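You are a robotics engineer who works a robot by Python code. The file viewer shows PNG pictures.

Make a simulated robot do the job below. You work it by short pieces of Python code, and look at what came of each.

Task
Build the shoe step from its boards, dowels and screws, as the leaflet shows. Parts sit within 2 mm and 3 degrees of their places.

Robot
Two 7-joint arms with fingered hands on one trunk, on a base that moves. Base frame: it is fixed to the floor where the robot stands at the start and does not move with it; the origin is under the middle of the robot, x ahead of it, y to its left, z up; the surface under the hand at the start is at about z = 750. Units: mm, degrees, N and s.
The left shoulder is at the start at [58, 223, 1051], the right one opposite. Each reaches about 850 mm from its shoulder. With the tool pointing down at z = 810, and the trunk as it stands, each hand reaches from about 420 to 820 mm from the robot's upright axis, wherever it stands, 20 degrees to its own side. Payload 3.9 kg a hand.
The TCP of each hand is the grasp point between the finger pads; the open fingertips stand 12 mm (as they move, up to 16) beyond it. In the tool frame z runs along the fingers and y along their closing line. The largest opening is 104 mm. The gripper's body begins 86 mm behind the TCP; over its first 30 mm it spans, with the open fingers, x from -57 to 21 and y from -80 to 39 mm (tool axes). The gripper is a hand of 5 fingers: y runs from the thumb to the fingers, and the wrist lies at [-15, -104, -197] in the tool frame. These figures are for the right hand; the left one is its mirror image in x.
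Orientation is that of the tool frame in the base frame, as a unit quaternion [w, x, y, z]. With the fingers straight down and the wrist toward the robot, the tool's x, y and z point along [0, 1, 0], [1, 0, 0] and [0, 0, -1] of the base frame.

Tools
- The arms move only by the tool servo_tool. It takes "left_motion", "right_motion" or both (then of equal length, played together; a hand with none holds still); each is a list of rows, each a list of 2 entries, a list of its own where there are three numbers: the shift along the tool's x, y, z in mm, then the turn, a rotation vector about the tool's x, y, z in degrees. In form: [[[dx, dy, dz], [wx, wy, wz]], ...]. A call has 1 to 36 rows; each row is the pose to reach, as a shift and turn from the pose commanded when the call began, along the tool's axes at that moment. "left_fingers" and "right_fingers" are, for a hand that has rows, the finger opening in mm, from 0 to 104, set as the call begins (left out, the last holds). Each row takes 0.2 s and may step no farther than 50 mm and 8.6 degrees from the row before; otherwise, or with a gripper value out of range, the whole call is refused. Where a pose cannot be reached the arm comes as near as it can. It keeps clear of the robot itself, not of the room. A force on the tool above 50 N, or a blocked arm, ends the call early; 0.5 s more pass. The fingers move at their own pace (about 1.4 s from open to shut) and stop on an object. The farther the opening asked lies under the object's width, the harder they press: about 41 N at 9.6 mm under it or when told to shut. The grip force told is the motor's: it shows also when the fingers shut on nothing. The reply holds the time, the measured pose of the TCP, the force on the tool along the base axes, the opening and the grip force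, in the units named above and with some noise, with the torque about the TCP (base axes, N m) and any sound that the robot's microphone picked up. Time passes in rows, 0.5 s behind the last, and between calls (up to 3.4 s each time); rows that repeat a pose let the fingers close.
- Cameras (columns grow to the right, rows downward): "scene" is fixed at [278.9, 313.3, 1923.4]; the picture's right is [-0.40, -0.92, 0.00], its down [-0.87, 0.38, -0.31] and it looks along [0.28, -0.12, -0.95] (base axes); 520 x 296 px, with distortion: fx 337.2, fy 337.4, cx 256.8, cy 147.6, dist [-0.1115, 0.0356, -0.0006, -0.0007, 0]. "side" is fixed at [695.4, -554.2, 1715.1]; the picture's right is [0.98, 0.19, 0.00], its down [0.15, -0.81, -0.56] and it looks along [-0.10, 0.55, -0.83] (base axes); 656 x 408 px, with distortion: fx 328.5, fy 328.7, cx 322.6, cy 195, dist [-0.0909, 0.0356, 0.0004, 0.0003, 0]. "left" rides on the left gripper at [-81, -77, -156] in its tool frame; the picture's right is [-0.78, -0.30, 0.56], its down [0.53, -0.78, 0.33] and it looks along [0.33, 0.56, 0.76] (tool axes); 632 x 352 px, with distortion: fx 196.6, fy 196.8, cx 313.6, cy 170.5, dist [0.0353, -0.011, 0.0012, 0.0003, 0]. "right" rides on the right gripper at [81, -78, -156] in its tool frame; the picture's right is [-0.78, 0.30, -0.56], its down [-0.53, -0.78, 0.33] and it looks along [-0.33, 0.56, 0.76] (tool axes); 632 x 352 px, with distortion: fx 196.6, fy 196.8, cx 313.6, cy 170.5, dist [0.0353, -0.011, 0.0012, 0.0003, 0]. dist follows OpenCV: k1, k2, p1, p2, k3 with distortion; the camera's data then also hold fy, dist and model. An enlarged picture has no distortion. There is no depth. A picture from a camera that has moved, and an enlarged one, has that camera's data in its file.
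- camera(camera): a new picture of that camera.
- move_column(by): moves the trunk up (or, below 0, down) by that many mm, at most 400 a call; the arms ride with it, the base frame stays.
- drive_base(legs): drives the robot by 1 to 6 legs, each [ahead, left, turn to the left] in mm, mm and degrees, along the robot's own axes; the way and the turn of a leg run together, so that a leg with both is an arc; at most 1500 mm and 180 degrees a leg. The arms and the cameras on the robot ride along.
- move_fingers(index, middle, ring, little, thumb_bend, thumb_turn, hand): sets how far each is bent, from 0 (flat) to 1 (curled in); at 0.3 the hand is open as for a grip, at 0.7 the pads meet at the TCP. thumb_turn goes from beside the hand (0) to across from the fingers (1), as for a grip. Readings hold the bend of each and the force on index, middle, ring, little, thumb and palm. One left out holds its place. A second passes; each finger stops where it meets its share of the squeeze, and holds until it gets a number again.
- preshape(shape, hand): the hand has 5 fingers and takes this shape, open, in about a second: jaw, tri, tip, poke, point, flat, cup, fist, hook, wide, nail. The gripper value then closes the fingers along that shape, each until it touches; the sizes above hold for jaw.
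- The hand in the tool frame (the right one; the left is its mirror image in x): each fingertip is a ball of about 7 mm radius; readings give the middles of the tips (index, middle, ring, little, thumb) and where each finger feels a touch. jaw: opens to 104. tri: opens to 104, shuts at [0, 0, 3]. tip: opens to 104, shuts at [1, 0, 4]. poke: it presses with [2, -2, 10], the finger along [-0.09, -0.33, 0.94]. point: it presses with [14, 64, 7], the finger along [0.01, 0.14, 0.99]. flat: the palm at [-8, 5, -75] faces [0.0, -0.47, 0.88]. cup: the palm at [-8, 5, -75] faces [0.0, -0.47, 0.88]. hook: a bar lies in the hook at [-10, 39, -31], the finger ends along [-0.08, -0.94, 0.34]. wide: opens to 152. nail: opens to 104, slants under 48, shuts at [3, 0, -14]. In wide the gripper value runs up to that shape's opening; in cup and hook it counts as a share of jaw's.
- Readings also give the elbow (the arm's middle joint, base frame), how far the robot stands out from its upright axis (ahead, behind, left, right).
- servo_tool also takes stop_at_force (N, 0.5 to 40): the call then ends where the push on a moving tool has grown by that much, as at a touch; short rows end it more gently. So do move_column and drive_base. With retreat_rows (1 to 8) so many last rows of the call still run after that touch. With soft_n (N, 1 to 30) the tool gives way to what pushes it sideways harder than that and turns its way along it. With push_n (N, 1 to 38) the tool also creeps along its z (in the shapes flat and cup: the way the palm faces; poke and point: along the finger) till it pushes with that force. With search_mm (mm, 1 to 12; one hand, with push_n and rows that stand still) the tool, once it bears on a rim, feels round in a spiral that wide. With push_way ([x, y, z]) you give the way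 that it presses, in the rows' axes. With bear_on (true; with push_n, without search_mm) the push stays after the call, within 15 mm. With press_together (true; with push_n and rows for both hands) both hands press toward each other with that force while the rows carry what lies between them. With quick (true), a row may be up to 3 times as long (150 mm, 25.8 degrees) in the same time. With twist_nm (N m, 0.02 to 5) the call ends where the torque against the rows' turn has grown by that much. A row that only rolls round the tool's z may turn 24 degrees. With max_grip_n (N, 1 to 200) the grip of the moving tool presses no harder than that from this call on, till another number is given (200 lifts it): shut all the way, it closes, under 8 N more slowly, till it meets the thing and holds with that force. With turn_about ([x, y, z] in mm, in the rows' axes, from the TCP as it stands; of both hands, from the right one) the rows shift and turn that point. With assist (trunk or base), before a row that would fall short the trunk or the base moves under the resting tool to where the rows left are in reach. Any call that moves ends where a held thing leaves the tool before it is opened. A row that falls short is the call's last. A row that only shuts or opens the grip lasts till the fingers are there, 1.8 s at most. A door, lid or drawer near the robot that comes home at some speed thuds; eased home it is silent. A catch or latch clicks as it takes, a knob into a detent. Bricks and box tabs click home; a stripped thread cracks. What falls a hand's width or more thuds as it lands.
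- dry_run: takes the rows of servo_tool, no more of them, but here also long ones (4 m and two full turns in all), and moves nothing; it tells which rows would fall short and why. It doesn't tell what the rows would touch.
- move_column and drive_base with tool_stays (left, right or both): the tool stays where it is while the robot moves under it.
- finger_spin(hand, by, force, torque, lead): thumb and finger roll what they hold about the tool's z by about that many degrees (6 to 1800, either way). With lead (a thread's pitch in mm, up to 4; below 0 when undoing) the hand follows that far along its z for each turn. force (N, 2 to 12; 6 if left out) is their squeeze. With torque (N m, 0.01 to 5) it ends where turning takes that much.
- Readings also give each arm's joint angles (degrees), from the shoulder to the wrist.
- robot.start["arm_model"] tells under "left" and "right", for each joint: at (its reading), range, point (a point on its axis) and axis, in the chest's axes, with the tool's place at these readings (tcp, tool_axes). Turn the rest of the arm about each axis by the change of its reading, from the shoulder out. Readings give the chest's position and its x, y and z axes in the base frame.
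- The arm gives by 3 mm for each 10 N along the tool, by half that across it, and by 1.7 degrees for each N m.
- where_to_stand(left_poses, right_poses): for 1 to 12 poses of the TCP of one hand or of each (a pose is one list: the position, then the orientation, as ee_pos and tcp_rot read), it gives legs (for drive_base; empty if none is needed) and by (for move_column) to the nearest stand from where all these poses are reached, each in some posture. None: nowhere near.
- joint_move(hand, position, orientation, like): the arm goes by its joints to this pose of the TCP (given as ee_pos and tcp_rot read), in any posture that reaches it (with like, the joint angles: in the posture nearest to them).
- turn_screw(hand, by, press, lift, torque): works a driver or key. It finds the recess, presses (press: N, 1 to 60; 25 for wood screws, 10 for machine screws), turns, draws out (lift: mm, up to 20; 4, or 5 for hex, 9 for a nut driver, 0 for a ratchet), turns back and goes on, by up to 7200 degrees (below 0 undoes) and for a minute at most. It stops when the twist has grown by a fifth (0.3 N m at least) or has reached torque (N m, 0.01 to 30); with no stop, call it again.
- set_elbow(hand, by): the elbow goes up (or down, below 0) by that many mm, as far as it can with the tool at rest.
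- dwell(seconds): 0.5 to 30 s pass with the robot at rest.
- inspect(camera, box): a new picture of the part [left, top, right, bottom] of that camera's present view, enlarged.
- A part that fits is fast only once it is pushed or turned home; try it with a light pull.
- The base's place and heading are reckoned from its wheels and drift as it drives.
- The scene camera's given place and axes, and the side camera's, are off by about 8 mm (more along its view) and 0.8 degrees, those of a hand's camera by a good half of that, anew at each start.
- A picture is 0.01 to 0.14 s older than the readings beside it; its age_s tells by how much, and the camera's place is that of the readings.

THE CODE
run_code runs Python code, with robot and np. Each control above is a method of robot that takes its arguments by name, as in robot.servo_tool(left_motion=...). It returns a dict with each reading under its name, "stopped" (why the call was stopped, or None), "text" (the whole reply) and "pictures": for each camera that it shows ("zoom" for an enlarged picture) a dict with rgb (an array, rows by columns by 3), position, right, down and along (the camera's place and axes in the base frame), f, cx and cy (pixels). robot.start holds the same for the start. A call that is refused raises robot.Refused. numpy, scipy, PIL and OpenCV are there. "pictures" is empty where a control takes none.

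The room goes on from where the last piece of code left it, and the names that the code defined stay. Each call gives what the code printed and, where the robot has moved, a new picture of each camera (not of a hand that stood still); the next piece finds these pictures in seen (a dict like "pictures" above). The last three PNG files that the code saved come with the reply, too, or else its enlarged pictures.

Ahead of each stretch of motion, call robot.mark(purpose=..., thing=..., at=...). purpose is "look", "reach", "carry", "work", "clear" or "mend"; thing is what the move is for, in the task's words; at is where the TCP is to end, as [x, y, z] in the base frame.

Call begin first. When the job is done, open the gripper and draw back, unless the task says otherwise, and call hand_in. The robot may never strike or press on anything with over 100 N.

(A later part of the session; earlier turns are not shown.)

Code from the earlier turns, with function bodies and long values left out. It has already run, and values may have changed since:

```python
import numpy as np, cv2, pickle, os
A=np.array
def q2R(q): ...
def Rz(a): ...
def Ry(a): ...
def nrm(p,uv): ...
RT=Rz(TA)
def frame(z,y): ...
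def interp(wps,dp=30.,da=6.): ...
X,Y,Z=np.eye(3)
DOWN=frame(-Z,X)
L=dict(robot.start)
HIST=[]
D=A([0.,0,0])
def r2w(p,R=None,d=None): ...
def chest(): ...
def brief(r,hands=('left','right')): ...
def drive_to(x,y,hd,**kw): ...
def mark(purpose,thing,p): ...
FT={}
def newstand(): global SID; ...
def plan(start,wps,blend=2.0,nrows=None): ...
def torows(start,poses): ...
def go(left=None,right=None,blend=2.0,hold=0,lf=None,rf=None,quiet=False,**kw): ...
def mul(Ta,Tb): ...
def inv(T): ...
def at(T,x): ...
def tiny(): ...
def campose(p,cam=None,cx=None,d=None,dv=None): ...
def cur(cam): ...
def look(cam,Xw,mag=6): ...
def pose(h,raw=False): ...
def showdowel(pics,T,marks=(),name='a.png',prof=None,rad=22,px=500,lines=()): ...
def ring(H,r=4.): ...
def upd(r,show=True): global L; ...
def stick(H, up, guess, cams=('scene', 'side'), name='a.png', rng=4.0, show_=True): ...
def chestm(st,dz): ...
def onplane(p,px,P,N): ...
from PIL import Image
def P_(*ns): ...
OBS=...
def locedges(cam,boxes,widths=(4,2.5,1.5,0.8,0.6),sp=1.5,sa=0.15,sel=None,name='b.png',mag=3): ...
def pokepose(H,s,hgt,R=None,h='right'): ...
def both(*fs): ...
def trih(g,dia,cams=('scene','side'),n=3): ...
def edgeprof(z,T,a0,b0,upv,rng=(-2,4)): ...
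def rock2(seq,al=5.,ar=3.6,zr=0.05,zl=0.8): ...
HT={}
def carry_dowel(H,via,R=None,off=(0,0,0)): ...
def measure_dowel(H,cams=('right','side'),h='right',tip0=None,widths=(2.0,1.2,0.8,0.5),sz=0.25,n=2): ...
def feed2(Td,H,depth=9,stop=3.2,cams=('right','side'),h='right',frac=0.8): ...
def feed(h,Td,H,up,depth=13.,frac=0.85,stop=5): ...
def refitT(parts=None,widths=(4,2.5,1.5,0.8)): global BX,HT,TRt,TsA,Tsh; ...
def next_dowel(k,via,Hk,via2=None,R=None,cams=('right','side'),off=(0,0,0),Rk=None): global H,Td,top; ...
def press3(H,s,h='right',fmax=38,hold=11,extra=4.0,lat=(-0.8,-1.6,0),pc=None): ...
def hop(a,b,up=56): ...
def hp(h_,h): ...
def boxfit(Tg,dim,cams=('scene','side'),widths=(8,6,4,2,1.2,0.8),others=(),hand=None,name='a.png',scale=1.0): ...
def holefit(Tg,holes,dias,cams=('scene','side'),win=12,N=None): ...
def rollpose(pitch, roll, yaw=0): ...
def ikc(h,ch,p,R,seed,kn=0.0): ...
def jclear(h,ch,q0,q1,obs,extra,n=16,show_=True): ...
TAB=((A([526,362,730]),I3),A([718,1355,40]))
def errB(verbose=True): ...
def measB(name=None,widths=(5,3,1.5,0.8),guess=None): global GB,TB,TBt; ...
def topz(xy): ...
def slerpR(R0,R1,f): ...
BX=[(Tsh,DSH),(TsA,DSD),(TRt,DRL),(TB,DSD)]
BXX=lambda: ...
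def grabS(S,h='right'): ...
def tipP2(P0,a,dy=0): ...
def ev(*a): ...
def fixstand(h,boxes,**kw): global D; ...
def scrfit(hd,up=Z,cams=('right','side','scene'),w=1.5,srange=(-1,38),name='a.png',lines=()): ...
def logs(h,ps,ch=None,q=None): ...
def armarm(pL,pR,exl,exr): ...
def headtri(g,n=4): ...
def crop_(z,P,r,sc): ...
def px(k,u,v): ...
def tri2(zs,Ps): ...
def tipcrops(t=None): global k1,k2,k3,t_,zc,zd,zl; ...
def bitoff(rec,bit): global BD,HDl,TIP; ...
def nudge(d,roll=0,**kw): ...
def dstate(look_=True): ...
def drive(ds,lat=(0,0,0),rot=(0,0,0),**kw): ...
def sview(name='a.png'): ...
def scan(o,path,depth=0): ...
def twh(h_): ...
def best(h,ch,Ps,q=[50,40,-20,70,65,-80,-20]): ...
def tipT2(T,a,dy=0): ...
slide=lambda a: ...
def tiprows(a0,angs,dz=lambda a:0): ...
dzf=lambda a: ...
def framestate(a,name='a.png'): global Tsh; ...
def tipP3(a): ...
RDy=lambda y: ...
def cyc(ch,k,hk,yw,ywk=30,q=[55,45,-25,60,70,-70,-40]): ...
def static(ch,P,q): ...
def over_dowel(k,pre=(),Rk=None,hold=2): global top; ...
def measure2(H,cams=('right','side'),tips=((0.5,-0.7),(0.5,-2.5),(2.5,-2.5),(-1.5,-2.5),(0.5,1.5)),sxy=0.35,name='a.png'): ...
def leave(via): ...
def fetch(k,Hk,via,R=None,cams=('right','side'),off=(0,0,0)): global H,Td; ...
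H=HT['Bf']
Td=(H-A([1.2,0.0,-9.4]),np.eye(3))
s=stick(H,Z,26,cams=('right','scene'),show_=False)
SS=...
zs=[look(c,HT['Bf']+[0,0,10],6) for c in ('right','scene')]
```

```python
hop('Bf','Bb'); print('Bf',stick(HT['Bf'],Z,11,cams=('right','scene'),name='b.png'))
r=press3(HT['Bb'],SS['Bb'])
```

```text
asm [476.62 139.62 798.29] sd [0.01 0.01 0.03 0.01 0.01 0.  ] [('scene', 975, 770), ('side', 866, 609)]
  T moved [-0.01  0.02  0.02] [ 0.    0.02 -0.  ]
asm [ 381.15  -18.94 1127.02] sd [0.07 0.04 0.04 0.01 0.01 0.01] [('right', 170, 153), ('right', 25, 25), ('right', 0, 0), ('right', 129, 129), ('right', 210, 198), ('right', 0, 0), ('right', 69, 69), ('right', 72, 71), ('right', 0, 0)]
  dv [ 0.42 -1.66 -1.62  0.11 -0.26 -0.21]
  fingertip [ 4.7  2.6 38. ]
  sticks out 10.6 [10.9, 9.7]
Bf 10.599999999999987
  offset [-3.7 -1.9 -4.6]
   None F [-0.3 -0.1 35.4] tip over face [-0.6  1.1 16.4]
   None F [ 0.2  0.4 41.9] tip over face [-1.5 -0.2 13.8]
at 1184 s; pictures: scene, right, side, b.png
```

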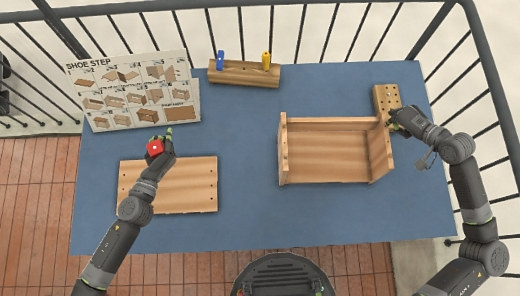

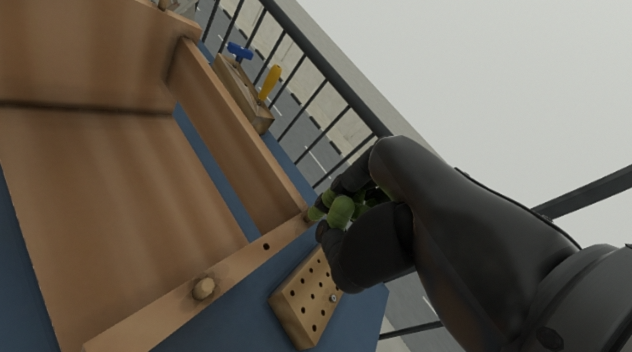

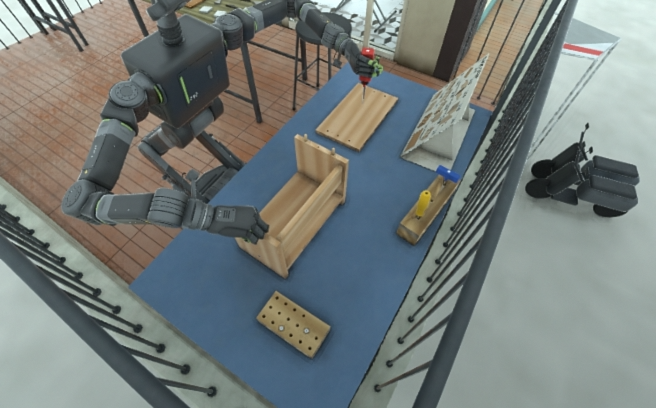

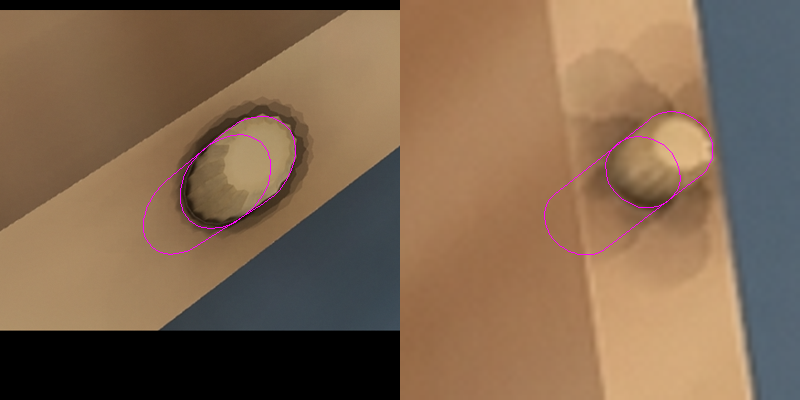

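```python
hop('Bb','Ab',up=62); print('Bb',stick(HT['Bb'],Z,11,name='b.png'))
r=press3(HT['Ab'],SS['Ab'])
```

```text
asm [476.68 139.56 798.13] sd [0.01 0.01 0.02 0.01 0.01 0.  ] [('scene', 733, 464), ('side', 976, 720)]
  T moved [ 0.07 -0.07 -0.17] [ 0.16  0.07 -0.  ]
asm [ 392.34  300.9  1128.41] sd [0.11 0.13 0.1  0.04 0.02 0.02] [('right', 0, 0), ('right', 0, 0), ('right', 0, 0), ('right', 0, 0), ('right', 40, 33), ('right', 0, 0), ('right', 33, 33), ('right', 216, 190), ('right', 0, 0)]
  dv [-0.66  0.84 -2.78 -0.04 -0.11 -0.26]
  fingertip [-1.1 -0.1 37.1]
  sticks out 9.5 [9.5, 9.4]
Bb 9.499999999999991
  offset [ 2.1  0.8 -2.8]
   None F [ 1.6 -0.2 35.7] tip over face [ 0.4  1.  15.9]
   None F [ 3.2  2.6 41.6] tip over face [-1.1  1.1 13.1]
at 1193 s; pictures: scene, right, side, b.png
```

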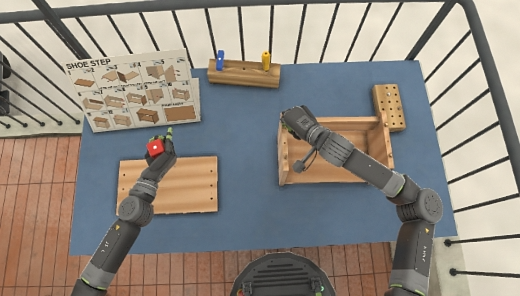

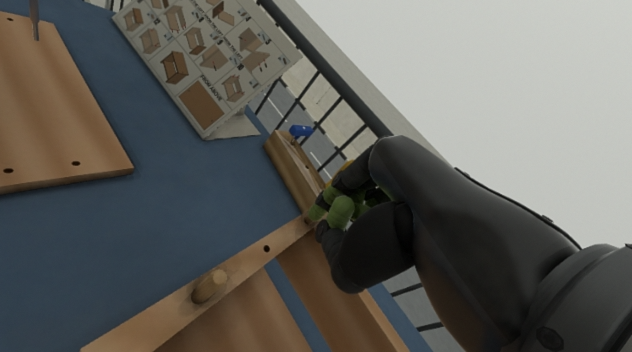

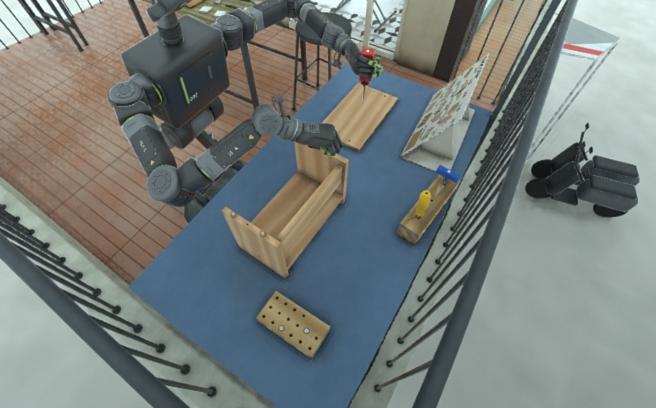

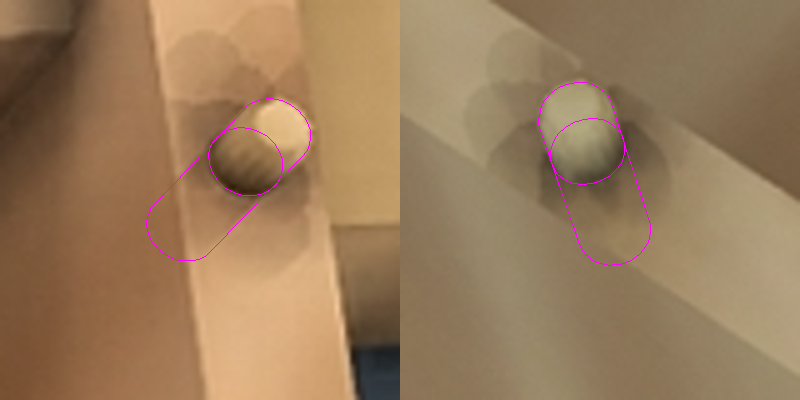

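```python
hop('Ab','Af',up=66); print('Ab',stick(HT['Ab'],Z,11,cams=('right','side'),name='b.png'))
r=press3(HT['Af'],SS['Af'])
```

```text
asm [476.15 139.24 798.1 ] sd [0.01 0.01 0.02 0.01 0.01 0.  ] [('scene', 792, 477), ('side', 979, 723)]
  T moved [-0.54 -0.31 -0.03] [-0.    0.01  0.3 ]
asm [ 296.77  306.58 1144.35] sd [0.15 0.07 0.1  0.01 0.02 0.02] [('right', 0, 0), ('right', 0, 0), ('right', 0, 0), ('right', 0, 0), ('right', 80, 37), ('right', 0, 0), ('right', 104, 99), ('right', 308, 301), ('right', 16, 16)]
  dv [-0.    0.81 -2.68  0.19 -0.4   0.03]
  fingertip [ 5.3  2.4 53.7]
  sticks out 10.2 [7.1, 10.2]
Ab 10.199999999999989
  offset [ -4.3  -1.7 -19.7]
   None F [ 1.5  0.4 38.1] tip over face [-2.5  1.3 17.2]
   None F [ 1.  -0.3 42.7] tip over face [-1.6  2.8 16.1]
at 1200 s; pictures: scene, right, side, b.png
```

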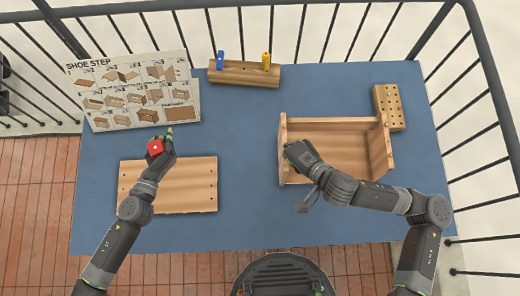

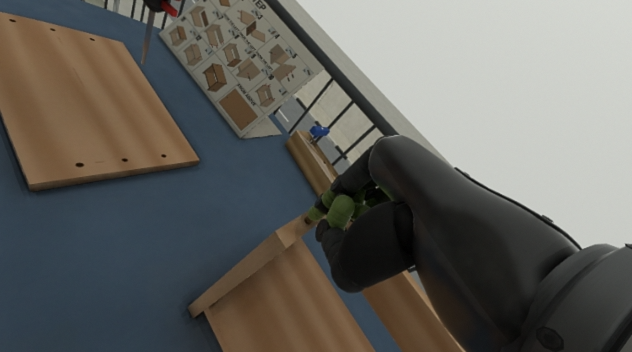

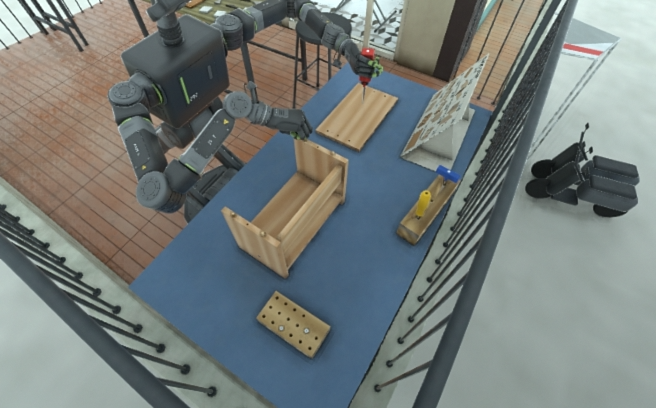

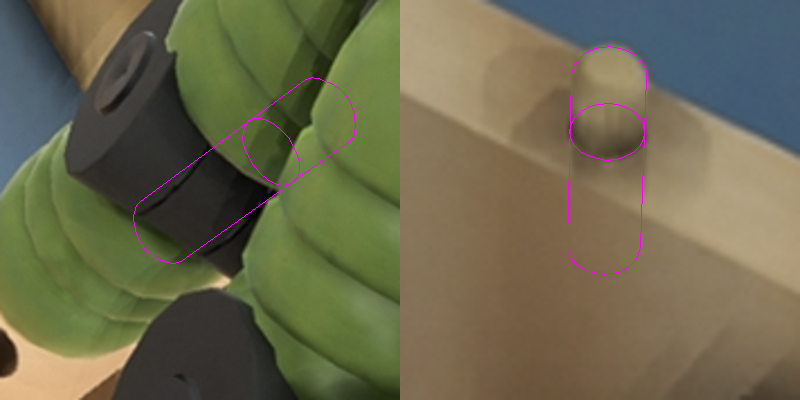

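```python
P_('stand','r2w','rollpose','dragup','jclear','ikc')
seenst=[]
for h_ in HIST:
    s_=h_.get('robot x, y, heading')
    if s_ and (not seenst or np.abs(A(s_)-seenst[-1][1]).max()>20): seenst.append((h_['time_s'],A(s_)))
print([(t_,r2w(A([s_[0],s_[1],0.]),np.eye(3))[0][:2].round().tolist()) for t_,s_ in seenst])
z=robot.inspect(camera='side',box=[200,0,520,130])['pictures']['zoom']; Image.fromarray(z['rgb']).resize((1312,int(1312*z['rgb'].shape[0]/z['rgb'].shape[1]))).save('a.png')
```

```text
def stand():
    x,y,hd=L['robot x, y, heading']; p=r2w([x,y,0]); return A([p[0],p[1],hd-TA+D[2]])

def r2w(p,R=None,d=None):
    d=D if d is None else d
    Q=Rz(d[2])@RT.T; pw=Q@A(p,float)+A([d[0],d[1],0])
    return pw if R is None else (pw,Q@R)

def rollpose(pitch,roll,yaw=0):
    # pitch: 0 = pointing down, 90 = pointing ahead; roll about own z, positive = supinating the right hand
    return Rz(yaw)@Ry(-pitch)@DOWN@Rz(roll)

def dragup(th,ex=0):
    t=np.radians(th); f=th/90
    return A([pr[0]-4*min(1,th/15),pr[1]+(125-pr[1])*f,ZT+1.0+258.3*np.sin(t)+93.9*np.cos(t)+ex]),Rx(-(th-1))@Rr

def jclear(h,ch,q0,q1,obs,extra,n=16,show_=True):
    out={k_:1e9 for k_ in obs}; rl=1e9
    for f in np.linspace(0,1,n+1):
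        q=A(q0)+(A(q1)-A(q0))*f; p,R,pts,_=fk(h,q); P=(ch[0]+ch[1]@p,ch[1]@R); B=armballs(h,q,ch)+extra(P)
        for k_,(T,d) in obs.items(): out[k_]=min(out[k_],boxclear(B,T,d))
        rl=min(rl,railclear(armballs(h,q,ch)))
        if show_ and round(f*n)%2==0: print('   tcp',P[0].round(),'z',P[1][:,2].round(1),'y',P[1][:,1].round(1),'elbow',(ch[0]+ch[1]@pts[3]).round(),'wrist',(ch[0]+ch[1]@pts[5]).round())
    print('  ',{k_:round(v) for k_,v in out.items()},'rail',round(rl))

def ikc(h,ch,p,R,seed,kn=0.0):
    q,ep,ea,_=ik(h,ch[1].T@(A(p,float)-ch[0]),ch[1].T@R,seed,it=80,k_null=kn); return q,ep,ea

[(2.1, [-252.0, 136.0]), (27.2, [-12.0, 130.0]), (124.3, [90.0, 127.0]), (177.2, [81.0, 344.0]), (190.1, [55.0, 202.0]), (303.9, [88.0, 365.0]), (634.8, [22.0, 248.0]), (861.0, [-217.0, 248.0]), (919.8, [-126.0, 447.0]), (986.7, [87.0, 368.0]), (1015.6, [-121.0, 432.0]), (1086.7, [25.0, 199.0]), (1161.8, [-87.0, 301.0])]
at 1200 s; pictures: a.png
```

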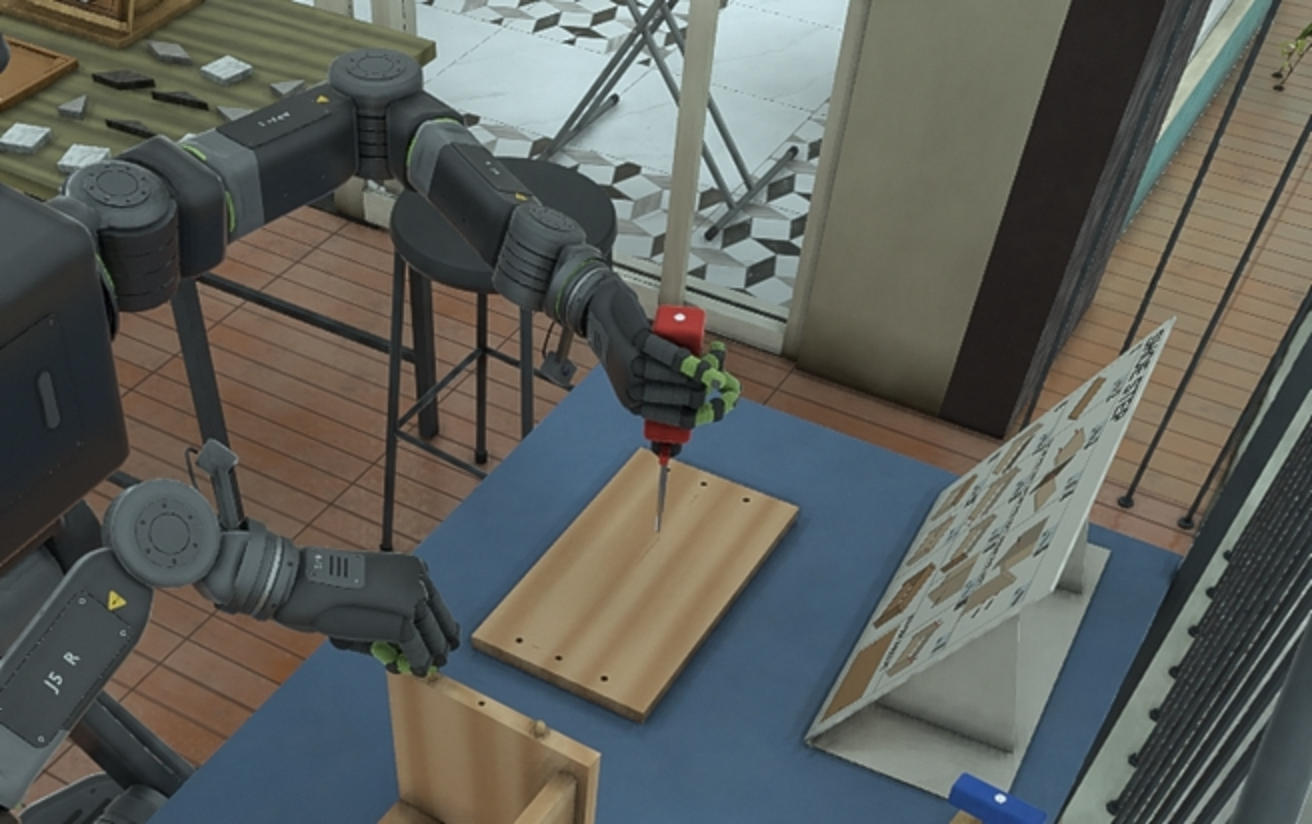

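```python
k=z['rgb'].shape[1]/1312; z=dict(z,cam='side',t=L['time_s'])
def flo(u,v,zz=0): return onplane(z,A([u*k,v*k]),A([0,0,zz],float),Z).round()
print('stool feet',flo(387,548),flo(482,460),'table leg',flo(430,435),'pillar',flo(800,365),flo(1000,435),'door',flo(350,210))
print('stool seat',[flo(503,222,h_) for h_ in (650,750)],'table corner',flo(435,45,750),flo(0,170,750))
z2=robot.inspect(camera='side',box=[60,0,380,200])['pictures']['zoom']; Image.fromarray(z2['rgb']).resize((1312,int(1312*z2['rgb'].shape[0]/z2['rgb'].shape[1]))).save('b.png')
DTP=A([360.,200,16]); Tg=(A([409.5,712,758.3]),frame(Z,X))
print(Tg[1])
```

```text
stool feet [-397. 1294.    0.] [-383. 1621.    0.] table leg [-522. 1633.    0.] pillar [  40. 2273.    0.] [ 503. 2267.    0.] door [-1195.  2279.     0.]
stool seat [array([-197., 1406.,  650.]), array([ -98., 1248.,  750.])] table corner [-479. 1650.  750.] [-799.  983.  750.]
[[ 0.  1.  0.]
 [-1.  0.  0.]
 [ 0.  0.  1.]]
at 1200 s; pictures: b.png
```

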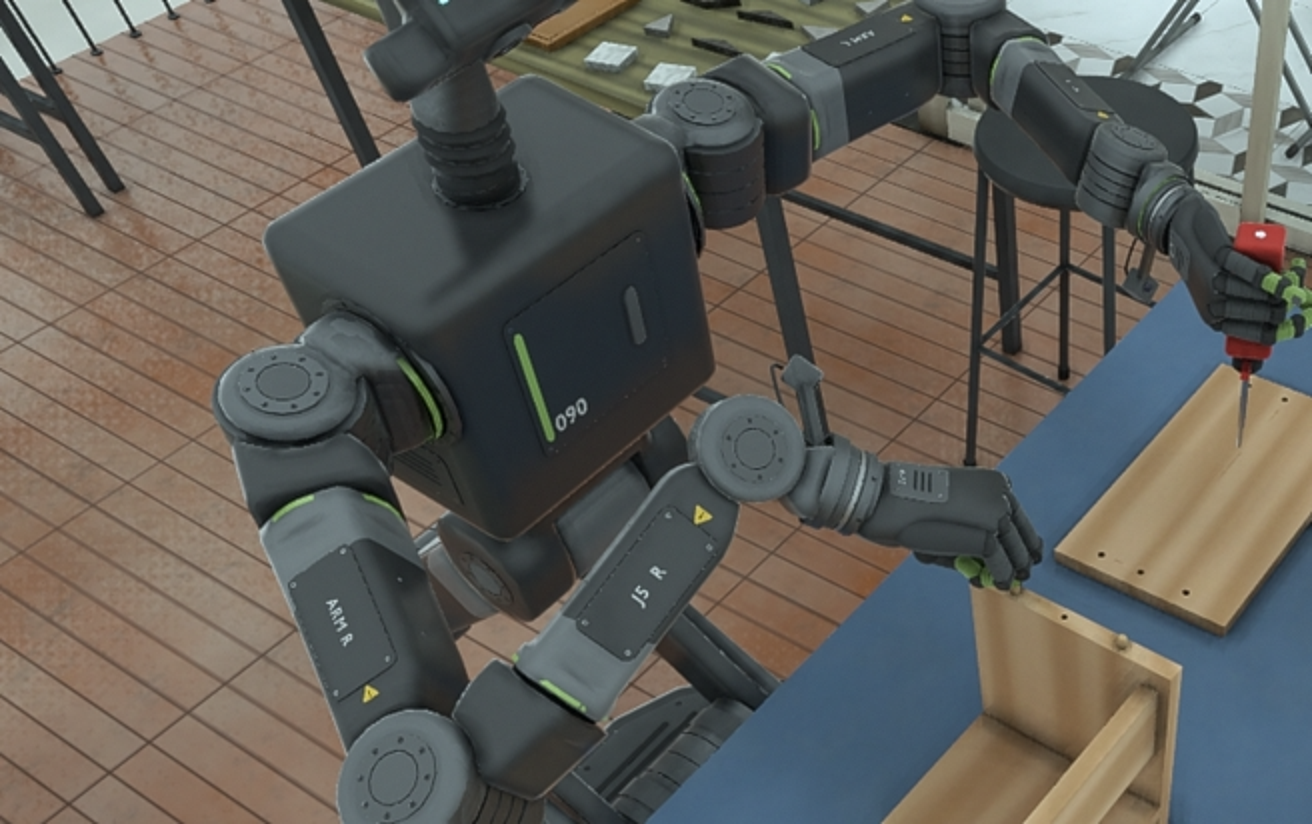

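```python
cs=cur('side')
def flo2(u,v,zz):
    t,R=campose(cs); d=R@A([*nrm(cs,(u,v)),1]); return (t+d*(zz-t[2])/d[2]).round()
print('leg foot',flo2(258,122,0),'corner',flo2(232,46,750),'stool foot',flo2(294,134,0),flo2(296,110,0))
Tg=(A([409.5,712,758.3]),A([[0,1,0],[-1,0,0],[0,0,1.]]).T@np.eye(3)); Tg=(Tg[0],np.stack([Y,-X,Z],1))
TT=boxfit(Tg,DTP,widths=(8,5,3,1.5,0.8)); print(TT[0],TT[1].round(4))
HTP={}
for k,d in (('T1',8.1),('T2',7.5),('T3',8.1),('T4',8.1),('T5',7.5),('T6',8.1)):
    o=trih(FT[k],d); HTP[k]=at(inv(TT),o[0]); print(k,(o[0]-FT[k]).round(2),HTP[k].round(2),o[1])
```

```text
leg foot [-539. 1025.    0.] corner [-417.  844.  750.] stool foot [-236. 1063.    0.] [-371. 1283.    0.]
asm [410.18 712.08 758.04] sd [0.02 0.02 0.03 0.01 0.02 0.01] [('scene', 342, 277), ('side', 390, 373)]
[410.18 712.08 758.04] [[ 0. -1.  0.]
 [ 1.  0. -0.]
 [ 0.  0.  1.]]
T1 [ 0.13  0.05 -0.09] [160.13 -44.96   7.66] [0.04, 0.1]
T2 [ 0.01 -0.12  0.29] [159.93   8.16   7.98] [0.05, 0.12]
T3 [-0.01  0.38 -0.06] [160.45  55.23   7.58] [0.57, 0.42]
T4 [-0.    0.05  0.1 ] [-159.89  -44.9     8.14] [0.06, 0.06]
T5 [-0.08  0.06 -0.19] [-159.91    8.18    7.78] [0.05, 0.06]
T6 [ 0.1  -0.07  0.27] [-160.06   55.02    8.18] [0.05, 0.08]
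at 1200 s; pictures: a.png
```

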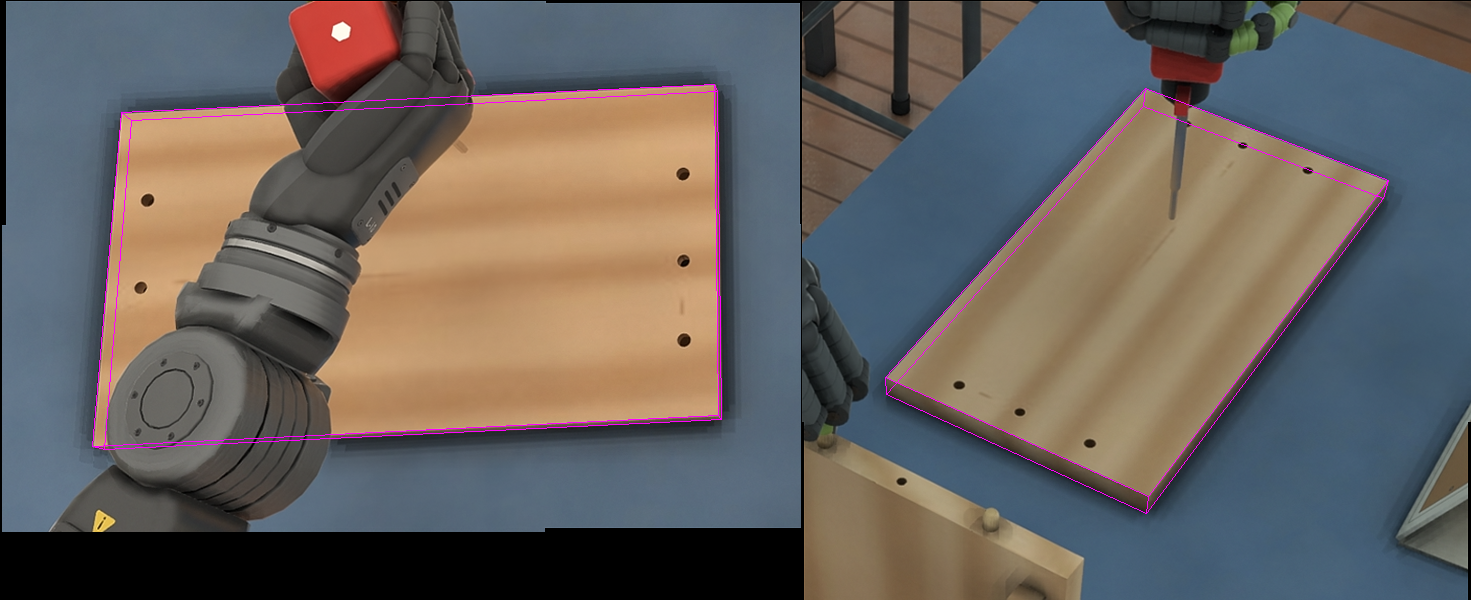

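```python
for h_ in HIST:
    if 835<h_.get('time_s',0)<932 and 'right_ee_pos' in h_:
        p,R=r2w(h_['right_ee_pos'],q2R(h_['right_tcp_rot'])); s_=h_['robot x, y, heading']
        print(h_['time_s'],p.round(),'z',R[:,2].round(2),'y',R[:,1].round(2),np.round(h_['right_joint angles']).astype(int),r2w([s_[0],s_[1],0])[:2].round(),-h_['trunk travel left (down, up)'][0]-191,'gap',h_['right_finger_gap'],'F',np.round(Rz(D[2])@RT.T@A(h_['right_wrist_force'])))
```

```text
836.0 [477. -28. 793.] z [ 0.11  0.01 -0.99] y [ 0.99 -0.01  0.11] [ 64  65 -94 116  19 -51  80] [ 22. 248.] 94.0 gap 146.7 F [-0. -0.  0.]
841.2 [477. -28. 793.] z [ 0.11  0.01 -0.99] y [ 0.99 -0.01  0.11] [ 64  65 -94 116  19 -51  80] [ 22. 248.] 94.0 gap 147.1 F [ 1.  0. -0.]
844.8 [482. -31. 759.] z [ 0.11  0.01 -0.99] y [ 0.99 -0.01  0.11] [ 60  62 -94 110  15 -48  82] [ 22. 248.] 94.0 gap 147.1 F [ 1. -1.  0.]
849.6 [482. -31. 759.] z [ 0.11  0.01 -0.99] y [ 0.99 -0.01  0.11] [ 60  62 -94 110  15 -48  82] [ 22. 248.] 94.0 gap 142.9 F [ 0. -0. -0.]
861.0 [247. -31. 758.] z [ 0.11  0.01 -0.99] y [ 0.99 -0.01  0.11] [ 60  62 -94 110  15 -48  82] [-217.  248.] 94.0 gap 142.2 F [ 2. -0.  0.]
871.4 [256. -31. 764.] z [ 0.11  0.01 -0.99] y [ 0.99 -0.01  0.11] [ 62  62 -94 109  17 -48  81] [-217.  248.] 94.0 gap 142.8 F [-0.  1.  1.]
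872.9 [256. -30. 825.] z [ 0.11  0.01 -0.99] y [ 0.99 -0.01  0.11] [ 28  55 -52 107  20 -53  57] [-217.  248.] 154.0 gap 142.9 F [ 1. -1. -0.]
874.1 [256. -30. 825.] z [ 0.11  0.01 -0.99] y [ 0.99 -0.01  0.11] [ 29  55 -53 107  20 -53  57] [-217.  248.] 154.0 gap 99.0 F [-0. -1.  1.]
884.5 [ 69. -12. 760.] z [ 0.99 -0.11  0.  ] y [-0.01 -0.16 -0.99] [-20  42 -47 113 -49 -60 -95] [-217.  248.] 154.0 gap 63.4 F [-1.  0. -1.]
891.1 [155. -22. 759.] z [ 0.99 -0.11  0.  ] y [-0.01 -0.15 -0.99] [  -8   40  -46  107  -37  -56 -102] [-217.  248.] 154.0 gap 63.4 F [-1. -1.  0.]
894.4 [155. -22. 760.] z [ 0.99 -0.11 -0.  ] y [-0.02 -0.16 -0.99] [  -8   40  -46  107  -37  -56 -103] [-217.  248.] 154.0 gap 7.8 F [-0.  1. -1.]
902.0 [167. -23. 830.] z [ 0.99 -0.11  0.03] y [ 0.01 -0.16 -0.99] [  -7   45  -43  120  -30  -64 -109] [-217.  248.] 154.0 gap 6.7 F [ 0.  0. -4.]
912.1 [ 268.   72. 1105.] z [ 0.94  0.03 -0.34] y [0.27 0.53 0.8 ] [  1  11   0 132  38 -31 -48] [-217.  248.] 154.0 gap 6.5 F [ 0.  0. -4.]
914.1 [ 258.   98. 1132.] z [1.   0.   0.07] y [-0.07  0.2   0.98] [ -3  10 -14 121  34  17 -45] [-217.  248.] 154.0 gap 6.1 F [-0.  1. -4.]
919.8 [ 348.  292. 1131.] z [ 1.   -0.    0.07] y [-0.07  0.2   0.98] [ -2  10 -14 121  34  17 -45] [-126.  447.] 154.0 gap 6.0 F [ 0.  0. -4.]
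at 1200 s; pictures: none, as the robot has not moved
```

```python
for h_ in HIST:
    if 815<h_.get('time_s',0)<896 and 'right_ee_pos' in h_:
        P=r2w(h_['right_ee_pos'],q2R(h_['right_tcp_rot']))
        print(h_['time_s'],h_['right_shape'],h_['right_bend'],P[0].round(),at(P,A(h_['right_fingertips'])).round().astype(int).tolist(),h_['right_finger forces'],h_['stands out'])
print(TAB)
```

```text
817.3 poke [0.71, 0.93, 0.95, 0.96, 1.0, 1.0] [ 517.  247. 1145.] [[516, 251, 1142], [507, 229, 1188], [511, 213, 1194], [515, 200, 1199], [500, 242, 1183]] [0.0, 0.0, 0.0, 0.0, 0.0, 0.0] [537.0, 375.0, 556.0, 456.0]
818.5 fingers [0.62, 0.89, 0.91, 0.92, 1.0, 0.9] [ 517.  248. 1145.] [[525, 257, 1143], [511, 232, 1183], [514, 212, 1188], [517, 201, 1194], [496, 249, 1169]] [0.1, 0.0, 0.0, 0.1, 0.0, 0.1] [540.0, 375.0, 556.0, 456.0]
823.7 fingers [0.3, 0.57, 0.68, 0.73, 0.16, 0.68] [ 496. -127.  797.] [[554, -120, 800], [528, -138, 810], [517, -153, 817], [502, -175, 827], [423, -80, 801]] [0.1, 0.0, 0.0, 0.0, 0.0, 0.0] [547.0, 377.0, 580.0, 599.0]
836.0 fingers [0.3, 0.31, 0.42, 0.44, 0.07, 0.19] [477. -28. 793.] [[535, -22, 796], [535, -40, 796], [521, -55, 800], [518, -72, 811], [414, 71, 849]] [0.0, 0.1, 0.0, 0.0, 0.0, 0.0] [530.0, 376.0, 580.0, 580.0]
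841.2 fingers [0.3, 0.3, 0.38, 0.3, 0.07, 0.19] [477. -28. 793.] [[535, -22, 796], [536, -40, 795], [526, -56, 799], [530, -74, 818], [415, 70, 850]] [0.0, 0.0, 0.1, 0.1, 0.0, 0.0] [530.0, 376.0, 580.0, 580.0]
844.8 fingers [0.3, 0.3, 0.37, 0.3, 0.06, 0.19] [482. -31. 759.] [[541, -25, 762], [542, -43, 761], [533, -59, 765], [536, -76, 783], [420, 67, 816]] [0.0, 0.0, 0.0, 0.0, 0.1, 0.1] [536.0, 376.0, 580.0, 572.0]
849.6 fingers [0.34, 0.37, 0.37, 0.3, 0.06, 0.19] [482. -31. 759.] [[534, -26, 759], [532, -43, 761], [533, -59, 764], [536, -77, 784], [420, 67, 816]] [0.0, 0.0, 0.0, 0.0, 0.1, 0.0] [533.0, 376.0, 580.0, 572.0]
861.0 fingers [0.36, 0.37, 0.36, 0.3, 0.05, 0.19] [247. -31. 758.] [[299, -24, 759], [297, -44, 761], [299, -60, 764], [301, -76, 783], [185, 68, 815]] [1.5, 0.1, 0.0, 0.1, 0.0, 0.1] [534.0, 376.0, 580.0, 572.0]
871.4 fingers [0.36, 0.37, 0.36, 0.3, 0.04, 0.19] [256. -31. 764.] [[307, -27, 765], [307, -42, 767], [308, -60, 770], [310, -76, 789], [194, 68, 821]] [0.1, 0.1, 0.0, 0.0, 0.0, 0.1] [542.0, 376.0, 580.0, 571.0]
872.9 fingers [0.36, 0.37, 0.36, 0.3, 0.04, 0.19] [256. -30. 825.] [[309, -25, 826], [307, -42, 828], [308, -59, 830], [310, -76, 849], [194, 68, 882]] [0.0, 0.0, 0.1, 0.0, 0.0, 0.0] [543.0, 339.0, 570.0, 562.0]
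874.1 jaw [0.31, 0.3, 0.3, 0.3, 0.15, 0.9] [256. -30. 825.] [[315, -25, 828], [315, -43, 829], [315, -59, 831], [311, -73, 850], [195, -27, 818]] [0.1, 0.1, 0.0, 0.1, 0.1, 0.0] [546.0, 339.0, 570.0, 562.0]
884.5 jaw [0.45, 0.45, 0.45, 0.46, 0.46, 0.99] [ 69. -12. 760.] [[72, -24, 723], [74, -7, 720], [72, 8, 718], [60, 24, 712], [73, -6, 800]] [0.1, 0.0, 0.0, 0.0, 0.0, 0.0] [453.0, 339.0, 571.0, 511.0]
891.1 jaw [0.45, 0.45, 0.45, 0.46, 0.46, 0.99] [155. -22. 759.] [[158, -34, 722], [160, -17, 719], [157, -1, 716], [146, 14, 711], [159, -15, 799]] [0.1, 0.0, 0.0, 0.0, 0.0, 0.0] [453.0, 338.0, 571.0, 504.0]
894.4 jaw [0.64, 0.66, 0.68, 0.71, 0.67, 1.0] [155. -22. 760.] [[158, -30, 747], [159, -15, 746], [158, 3, 746], [147, 20, 745], [157, -21, 770]] [19.7, 12.9, 5.3, 1.4, 39.8, 0.0] [454.0, 338.0, 571.0, 503.0]
((array([526, 362, 730]), array([[1., 0., 0.],
       [0., 1., 0.],
       [0., 0., 1.]])), array([ 718, 1355,   40]))
at 1200 s; pictures: none, as the robot has not moved
```

```python
RHK=Ry(12)@DOWN; tipm=A([-5.,59,3.5])
def hookpose(xf,y,z=760.): return A([xf,y,z])-RHK@tipm,RHK
YC=712.; XF=510.2; XE0=167.
H0=hookpose(XF+9.5,YC); H1=hookpose(XE0+20+100+7,YC); print(H0[0],H1[0],at(H0,[0,-60,2]))
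def pinchpose(yaw,depth=62,xc=XE0+20): return A([xc-100+depth,YC,758.3]),rollpose(90,-189,yaw)
print(pinchpose(0)[1].round(2))
for st,dz in (((-200,770,0),110),((-200,770,0),160),((-220,790,0),130),((-180,800,0),160),((-170,830,-8),160),((-200,770,10),130)):
    ch=chestm(st,dz); print(st,dz,'hook',ev('right',ch,[60,50,-80,70,15,-48,60],[(H0[0]+[0,0,40],RHK),H0,H1]))
    for yaw in (0,15,30):
        Pp=pinchpose(yaw); print('     pinch',yaw,ev('right',ch,[-20,42,-47,113,-49,-60,-95],[(Pp[0]-Pp[1][:,2]*85,Pp[1]),Pp,(Pp[0]+[10,0,70],Pp[1])]))
```

```text
[462.72 717.   775.69] [237.02 717.   775.69] [403.61 717.   786.21]
[[ 0.   -0.    1.  ]
 [-0.99 -0.16  0.  ]
 [ 0.16 -0.99 -0.  ]]
(-200, 770, 0) 110 hook (0.0, 20, [59, 27, -82, 103, 36, -82, 76])
     pinch 0 (0.0, 21, [-1, 12, -57, 123, -44, -84, -132])
     pinch 15 (0.0, 15, [6, 27, -63, 129, -30, -77, -131])
     pinch 30 (0.0, 13, [16, 40, -69, 131, -19, -65, -131])
(-200, 770, 0) 160 hook (83.1, 3, [63, -19, -94, 5, 72, -70, 29])
     pinch 0 (0.0, 31, [-2, 14, -58, 113, -43, -78, -123])
     pinch 15 (0.0, 26, [4, 27, -64, 118, -32, -69, -125])
     pinch 30 (0.0, 23, [13, 39, -71, 121, -22, -57, -126])
(-220, 790, 0) 130 hook (86.8, 3, [69, -16, -82, 5, 65, -74, 24])
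     pinch 0 (0.0, 25, [1, 17, -56, 119, -38, -81, -128])
     pinch 15 (0.0, 20, [8, 31, -62, 124, -26, -72, -127])
     pinch 30 (0.0, 18, [18, 44, -70, 126, -16, -58, -127])
(-180, 800, 0) 160 hook (0.3, 5, [50, 30, -82, 100, 31, -75, 74])
     pinch 0 (0.0, 26, [-6, 20, -57, 118, -43, -77, -122])
     pinch 15 (0.0, 22, [0, 33, -63, 122, -33, -67, -123])
     pinch 30 (0.0, 20, [8, 45, -70, 124, -25, -54, -124])
(-170, 830, -8) 160 hook (90.5, 3, [62, -18, -76, 5, 59, -71, 17])
     pinch 0 (0.0, 25, [-2, 24, -61, 119, -38, -73, -124])
     pinch 15 (0.0, 22, [5, 37, -67, 122, -29, -62, -124])
     pinch 30 (0.0, 21, [16, 47, -75, 123, -21, -48, -125])
(-200, 770, 10) 130 hook (0.0, 34, [53, 37, -80, 107, 33, -81, 82])
     pinch 0 (0.0, 21, [-8, 15, -52, 123, -47, -84, -125])
     pinch 15 (0.0, 16, [-3, 30, -57, 128, -36, -77, -124])
     pinch 30 (0.0, 13, [4, 44, -63, 131, -27, -64, -123])
at 1200 s; pictures: none, as the robot has not moved
```

```python
chn=chest()
def eqv(P,ch): return mul(chn,mul(inv(ch),P))
def dryeq(ws,ch):
    ps=[pose('right',True)]+[eqv(w,ch) for w in ws]; pts=interp(ps,120,25); r=robot.dry_run(right_motion=torows(ps[0],pts[:36])); print('   ',len(pts),r['text'].split('right fingertips')[0][:420].replace('\n',' | '))
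def pinchpose(yaw,yc=712,depth=62,xc=XE0+20): return A([xc-100+depth,yc,758.3]),rollpose(90,-189,yaw)
for st,dz,yc,yaw in (((-220,770,0),190,712,0),((-220,770,0),190,712,12),((-220,770,0),160,522,-5),((-220,770,0),190,630,5)):
    ch=chestm(st,dz); Pp=pinchpose(yaw,yc); y0=min(yc,st[1]-250)
    ws=[(A([260,y0,860.]),RHK),(A([170,y0,880.]),rollpose(35,-95,0)),(A([80,y0,810.]),rollpose(75,-170,yaw)),(A([65,y0,758.]),Pp[1]),(A([110,(y0+yc)/2,758.]),Pp[1]),Pp]
    print(st,dz,yc,yaw); dryeq(ws,ch)
tiny()
```

```text
(-220, 770, 0) 190 712 0
    16 every row is in reach | 
(-220, 770, 0) 190 712 12
    16 every row is in reach | 
(-220, 770, 0) 160 522 -5
    16 every row is in reach | 
(-220, 770, 0) 190 630 5
    16 every row is in reach |
at 1200 s; pictures: scene, side
```

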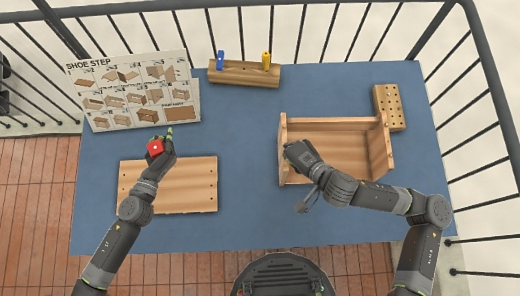

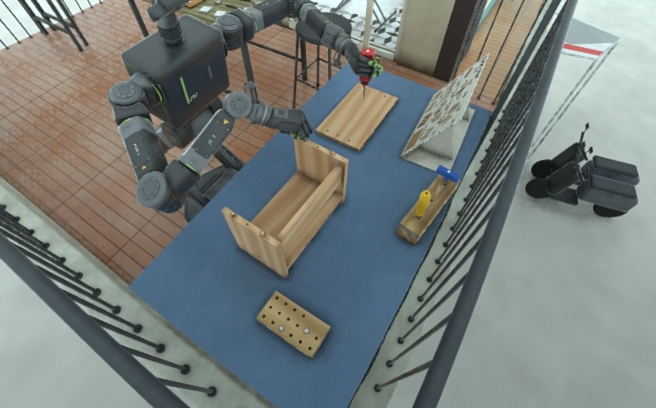

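```python
for st,dz,xp,yaw in (((-220,770,0),190,65,8),((-220,770,0),190,25,8),((-220,770,0),190,-30,8),((-220,770,0),130,65,8),((-200,770,0),110,65,8)):
    ch=chestm(st,dz); Pp=pinchpose(yaw,712); y0=640
    ws=[(A([250,712,860.]),RHK),(A([170,y0,880.]),rollpose(35,-95,0)),(A([xp+15,680,810.]),rollpose(75,-170,yaw)),(A([xp,700,758.]),Pp[1]),Pp]
    print(st,dz,xp,yaw); dryeq(ws,ch)
tiny()
```

```text
(-220, 770, 0) 190 65 8
    15 every row is in reach | 
(-220, 770, 0) 190 25 8
    16 every row is in reach | 
(-220, 770, 0) 190 -30 8
    16 right hand would fall short: row 13, 14, 15 (row 13: the arm would meet the robot's body; short by 23.0 mm and 10.0 degrees; another posture of the arm reaches the last pose; with assist the robot looks for a place from which the rows are in reach) | 
(-220, 770, 0) 130 65 8
    14 every row is in reach | 
(-200, 770, 0) 110 65 8
    14 right hand would fall short: row 13 (row 13: the arm would meet the robot's body; short by 14.0 mm and 6.0 degrees; another posture of the arm reaches the last pose; with assist the robot looks for a place from which the rows are in reach) |
at 1200 s; pictures: scene, side
```

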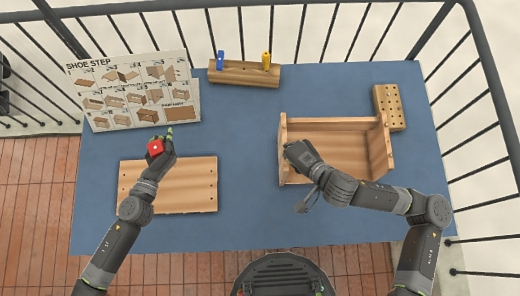

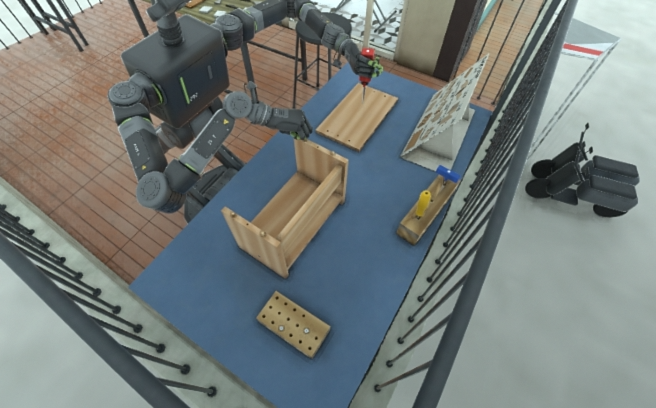

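```python
mark('clear','dowel',A([510,255,1050.]))
p,R=pose('right',True); Rt=RHK; pt=A([515,255,1055.])
ps=plan((p,R),[(p+[0,0,50],R,18),(pt+[0,0,27],Rt)],2.0)
r=upd(robot.servo_tool(right_motion=torows((p,R),ps),max_grip_n=200),False); brief(r,['right'])
refitT(); SS={k:stick(HT[k],Z,11,name='b.png' if k=='Af' else 't.png') for k in ('Bf','Bb','Ab','Af')}; tiny()
```

```text
t=1203.3 stopped=None | right joints allow a turn about the tool's z of: [50.0, -70.0] | stops so far: 1, the hardest at 52 N
  R [ 519.3  255.7 1052.2] z [-0.25 -0.03 -0.97] y [ 0.97 -0.01 -0.25] F [ 0.4 -0.4 -0.1] M [ 0.02 -0.05  0.  ] gap 0.0 grip 0.1 q [ 107    9  -68   59   67 -101   45]
asm [476.16 139.23 798.11] sd [0.01 0.01 0.02 0.01 0.01 0.  ] [('scene', 715, 431), ('side', 971, 733)]
  T moved [ 0.02 -0.01  0.02] [-0.01 -0.01  0.  ]
  sticks out 9.2 [11.1, 9.2]
  sticks out 9.4 [9.4, 9.4]
  sticks out 9.3 [7.8, 9.9]
  sticks out 10.6 [7.0, 10.6]
at 1203 s; pictures: scene, right, side, b.png
```

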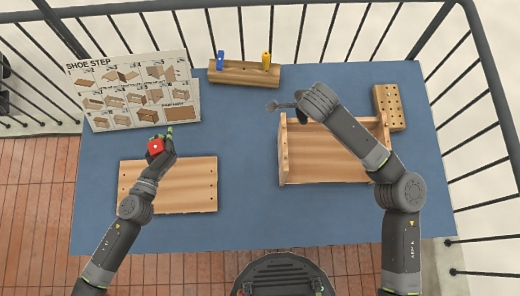

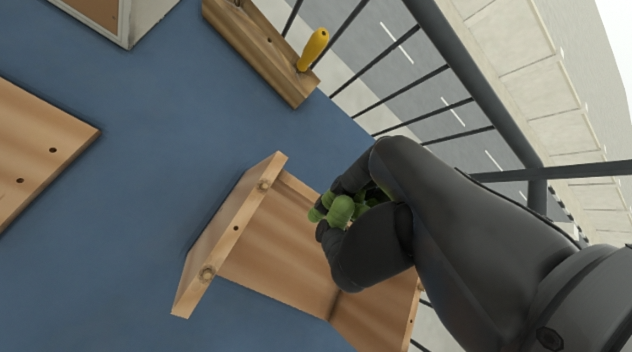

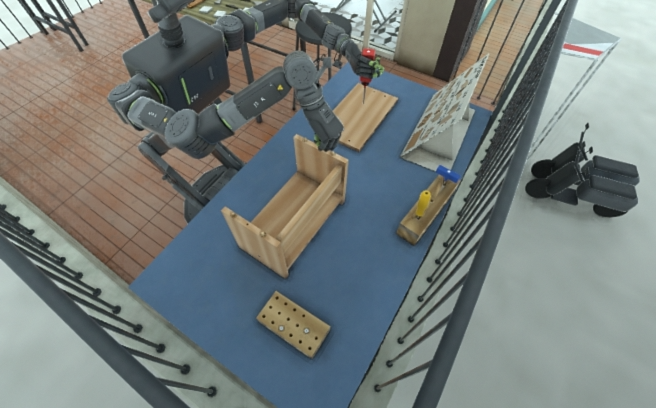

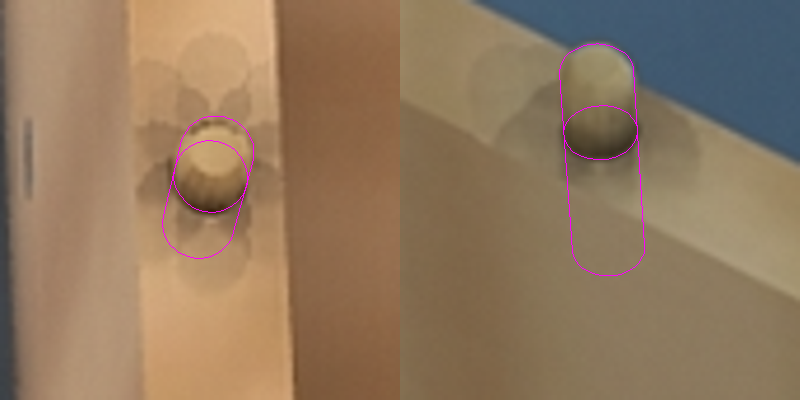

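```python
mark('reach','top',H0[0])
r=upd(robot.move_column(by=137,tool_stays='right'),False); brief(r); print(r['trunk travel left (down, up)'],r['stands out'])
if not r['stopped']:
    r=drive_to(-150,765,0); newstand(); print(r['stands out'])
    r=upd(robot.preshape(shape='jaw',hand='right'),False)
    refitT(); TT=boxfit(TT,DTP,widths=(5,3,1.5,0.8),name=None); fixstand('right',[(TT,DTP)]+BX[1:2]+[OBS['rack']]); print(L['right_fingertips']); tiny()
```

```text
t=1206.2 stopped=None | stops so far: 1, the hardest at 52 N
  L [ 502.2  676.6 1170.5] z [ 0.95  0.32 -0.03] y [ 0.31 -0.94 -0.12] F [-0.6  0.3 -3.7] M [ 0.03 -0.14  0.01] gap 0.3 grip 68.1 q [ 68  78 -67 107  30 -12 -39]
  R [ 520.2  256.3 1050.9] z [-0.25 -0.03 -0.97] y [ 0.97 -0.01 -0.25] F [ 0.5 -0.5  0.2] M [-0.    0.01 -0.02] gap 0.0 grip 0.1 q [ 88  10 -75  58  62 -86  46]
[-340.0, 51.0] [673.0, 342.0, 608.0, 334.0]
t=1209.8 stopped=None | stops so far: 1, the hardest at 52 N
  L [ 443.  1130.3 1169.7] z [ 0.95  0.32 -0.03] y [ 0.31 -0.94 -0.12] F [ 0.6  0.6 -3.4] M [ 0.06 -0.17  0.  ] gap 0.3 grip 68.6 q [ 68  78 -67 107  30 -12 -39]
  R [ 462.   708.3 1052.4] z [-0.25 -0.03 -0.97] y [ 0.97 -0.   -0.25] F [ 0.2  0.7 -0.1] M [ 0.01 -0.01 -0.05] gap 0.0 grip 0.0 q [ 88  10 -75  58  62 -86  46]
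stand [-149.08  757.87    0.28]
[673.0, 342.0, 609.0, 334.0]
asm [476.16 139.26 798.09] sd [0.01 0.01 0.02 0.01 0.01 0.  ] [('scene', 973, 670), ('side', 985, 732)]
  T moved [-0.    0.03 -0.03] [ 0.01 -0.    0.01]
asm [410.21 712.13 757.92] sd [0.01 0.02 0.03 0.01 0.02 0.01] [('scene', 314, 284), ('side', 394, 386)]
asm [ 440.56  787.48 1211.03] sd [0.07 0.13 0.06 0.01 0.01 0.  ] [('right', 0, 0), ('right', 11, 4), ('right', 0, 0), ('right', 82, 81), ('right', 180, 116), ('right', 0, 0), ('right', 57, 57), ('right', 161, 131), ('right', 34, 31)]
  dv [-10.93   4.13  -4.58   0.1    0.12  -0.28]
  offset [-9.19  7.46 -1.6 ]
asm [ 422.78  802.57 1211.2 ] sd [0.08 0.11 0.06 0.01 0.01 0.  ] [('right', 0, 0), ('right', 11, 4), ('right', 0, 0), ('right', 82, 82), ('right', 180, 156), ('right', 0, 0), ('right', 58, 58), ('right', 162, 135), ('right', 35, 25)]
  dv [-1.57  0.93  1.28  0.14  0.13 -0.23]
  left over [-0.34  0.02 -1.72]
[[5.2, 55.3, 3.6], [-9.2, 51.2, 3.8], [-27.9, 55.0, 1.0], [-45.0, 47.7, -13.5], [-0.1, -57.7, 2.1]]
at 1211 s; pictures: scene, right, left, side
```

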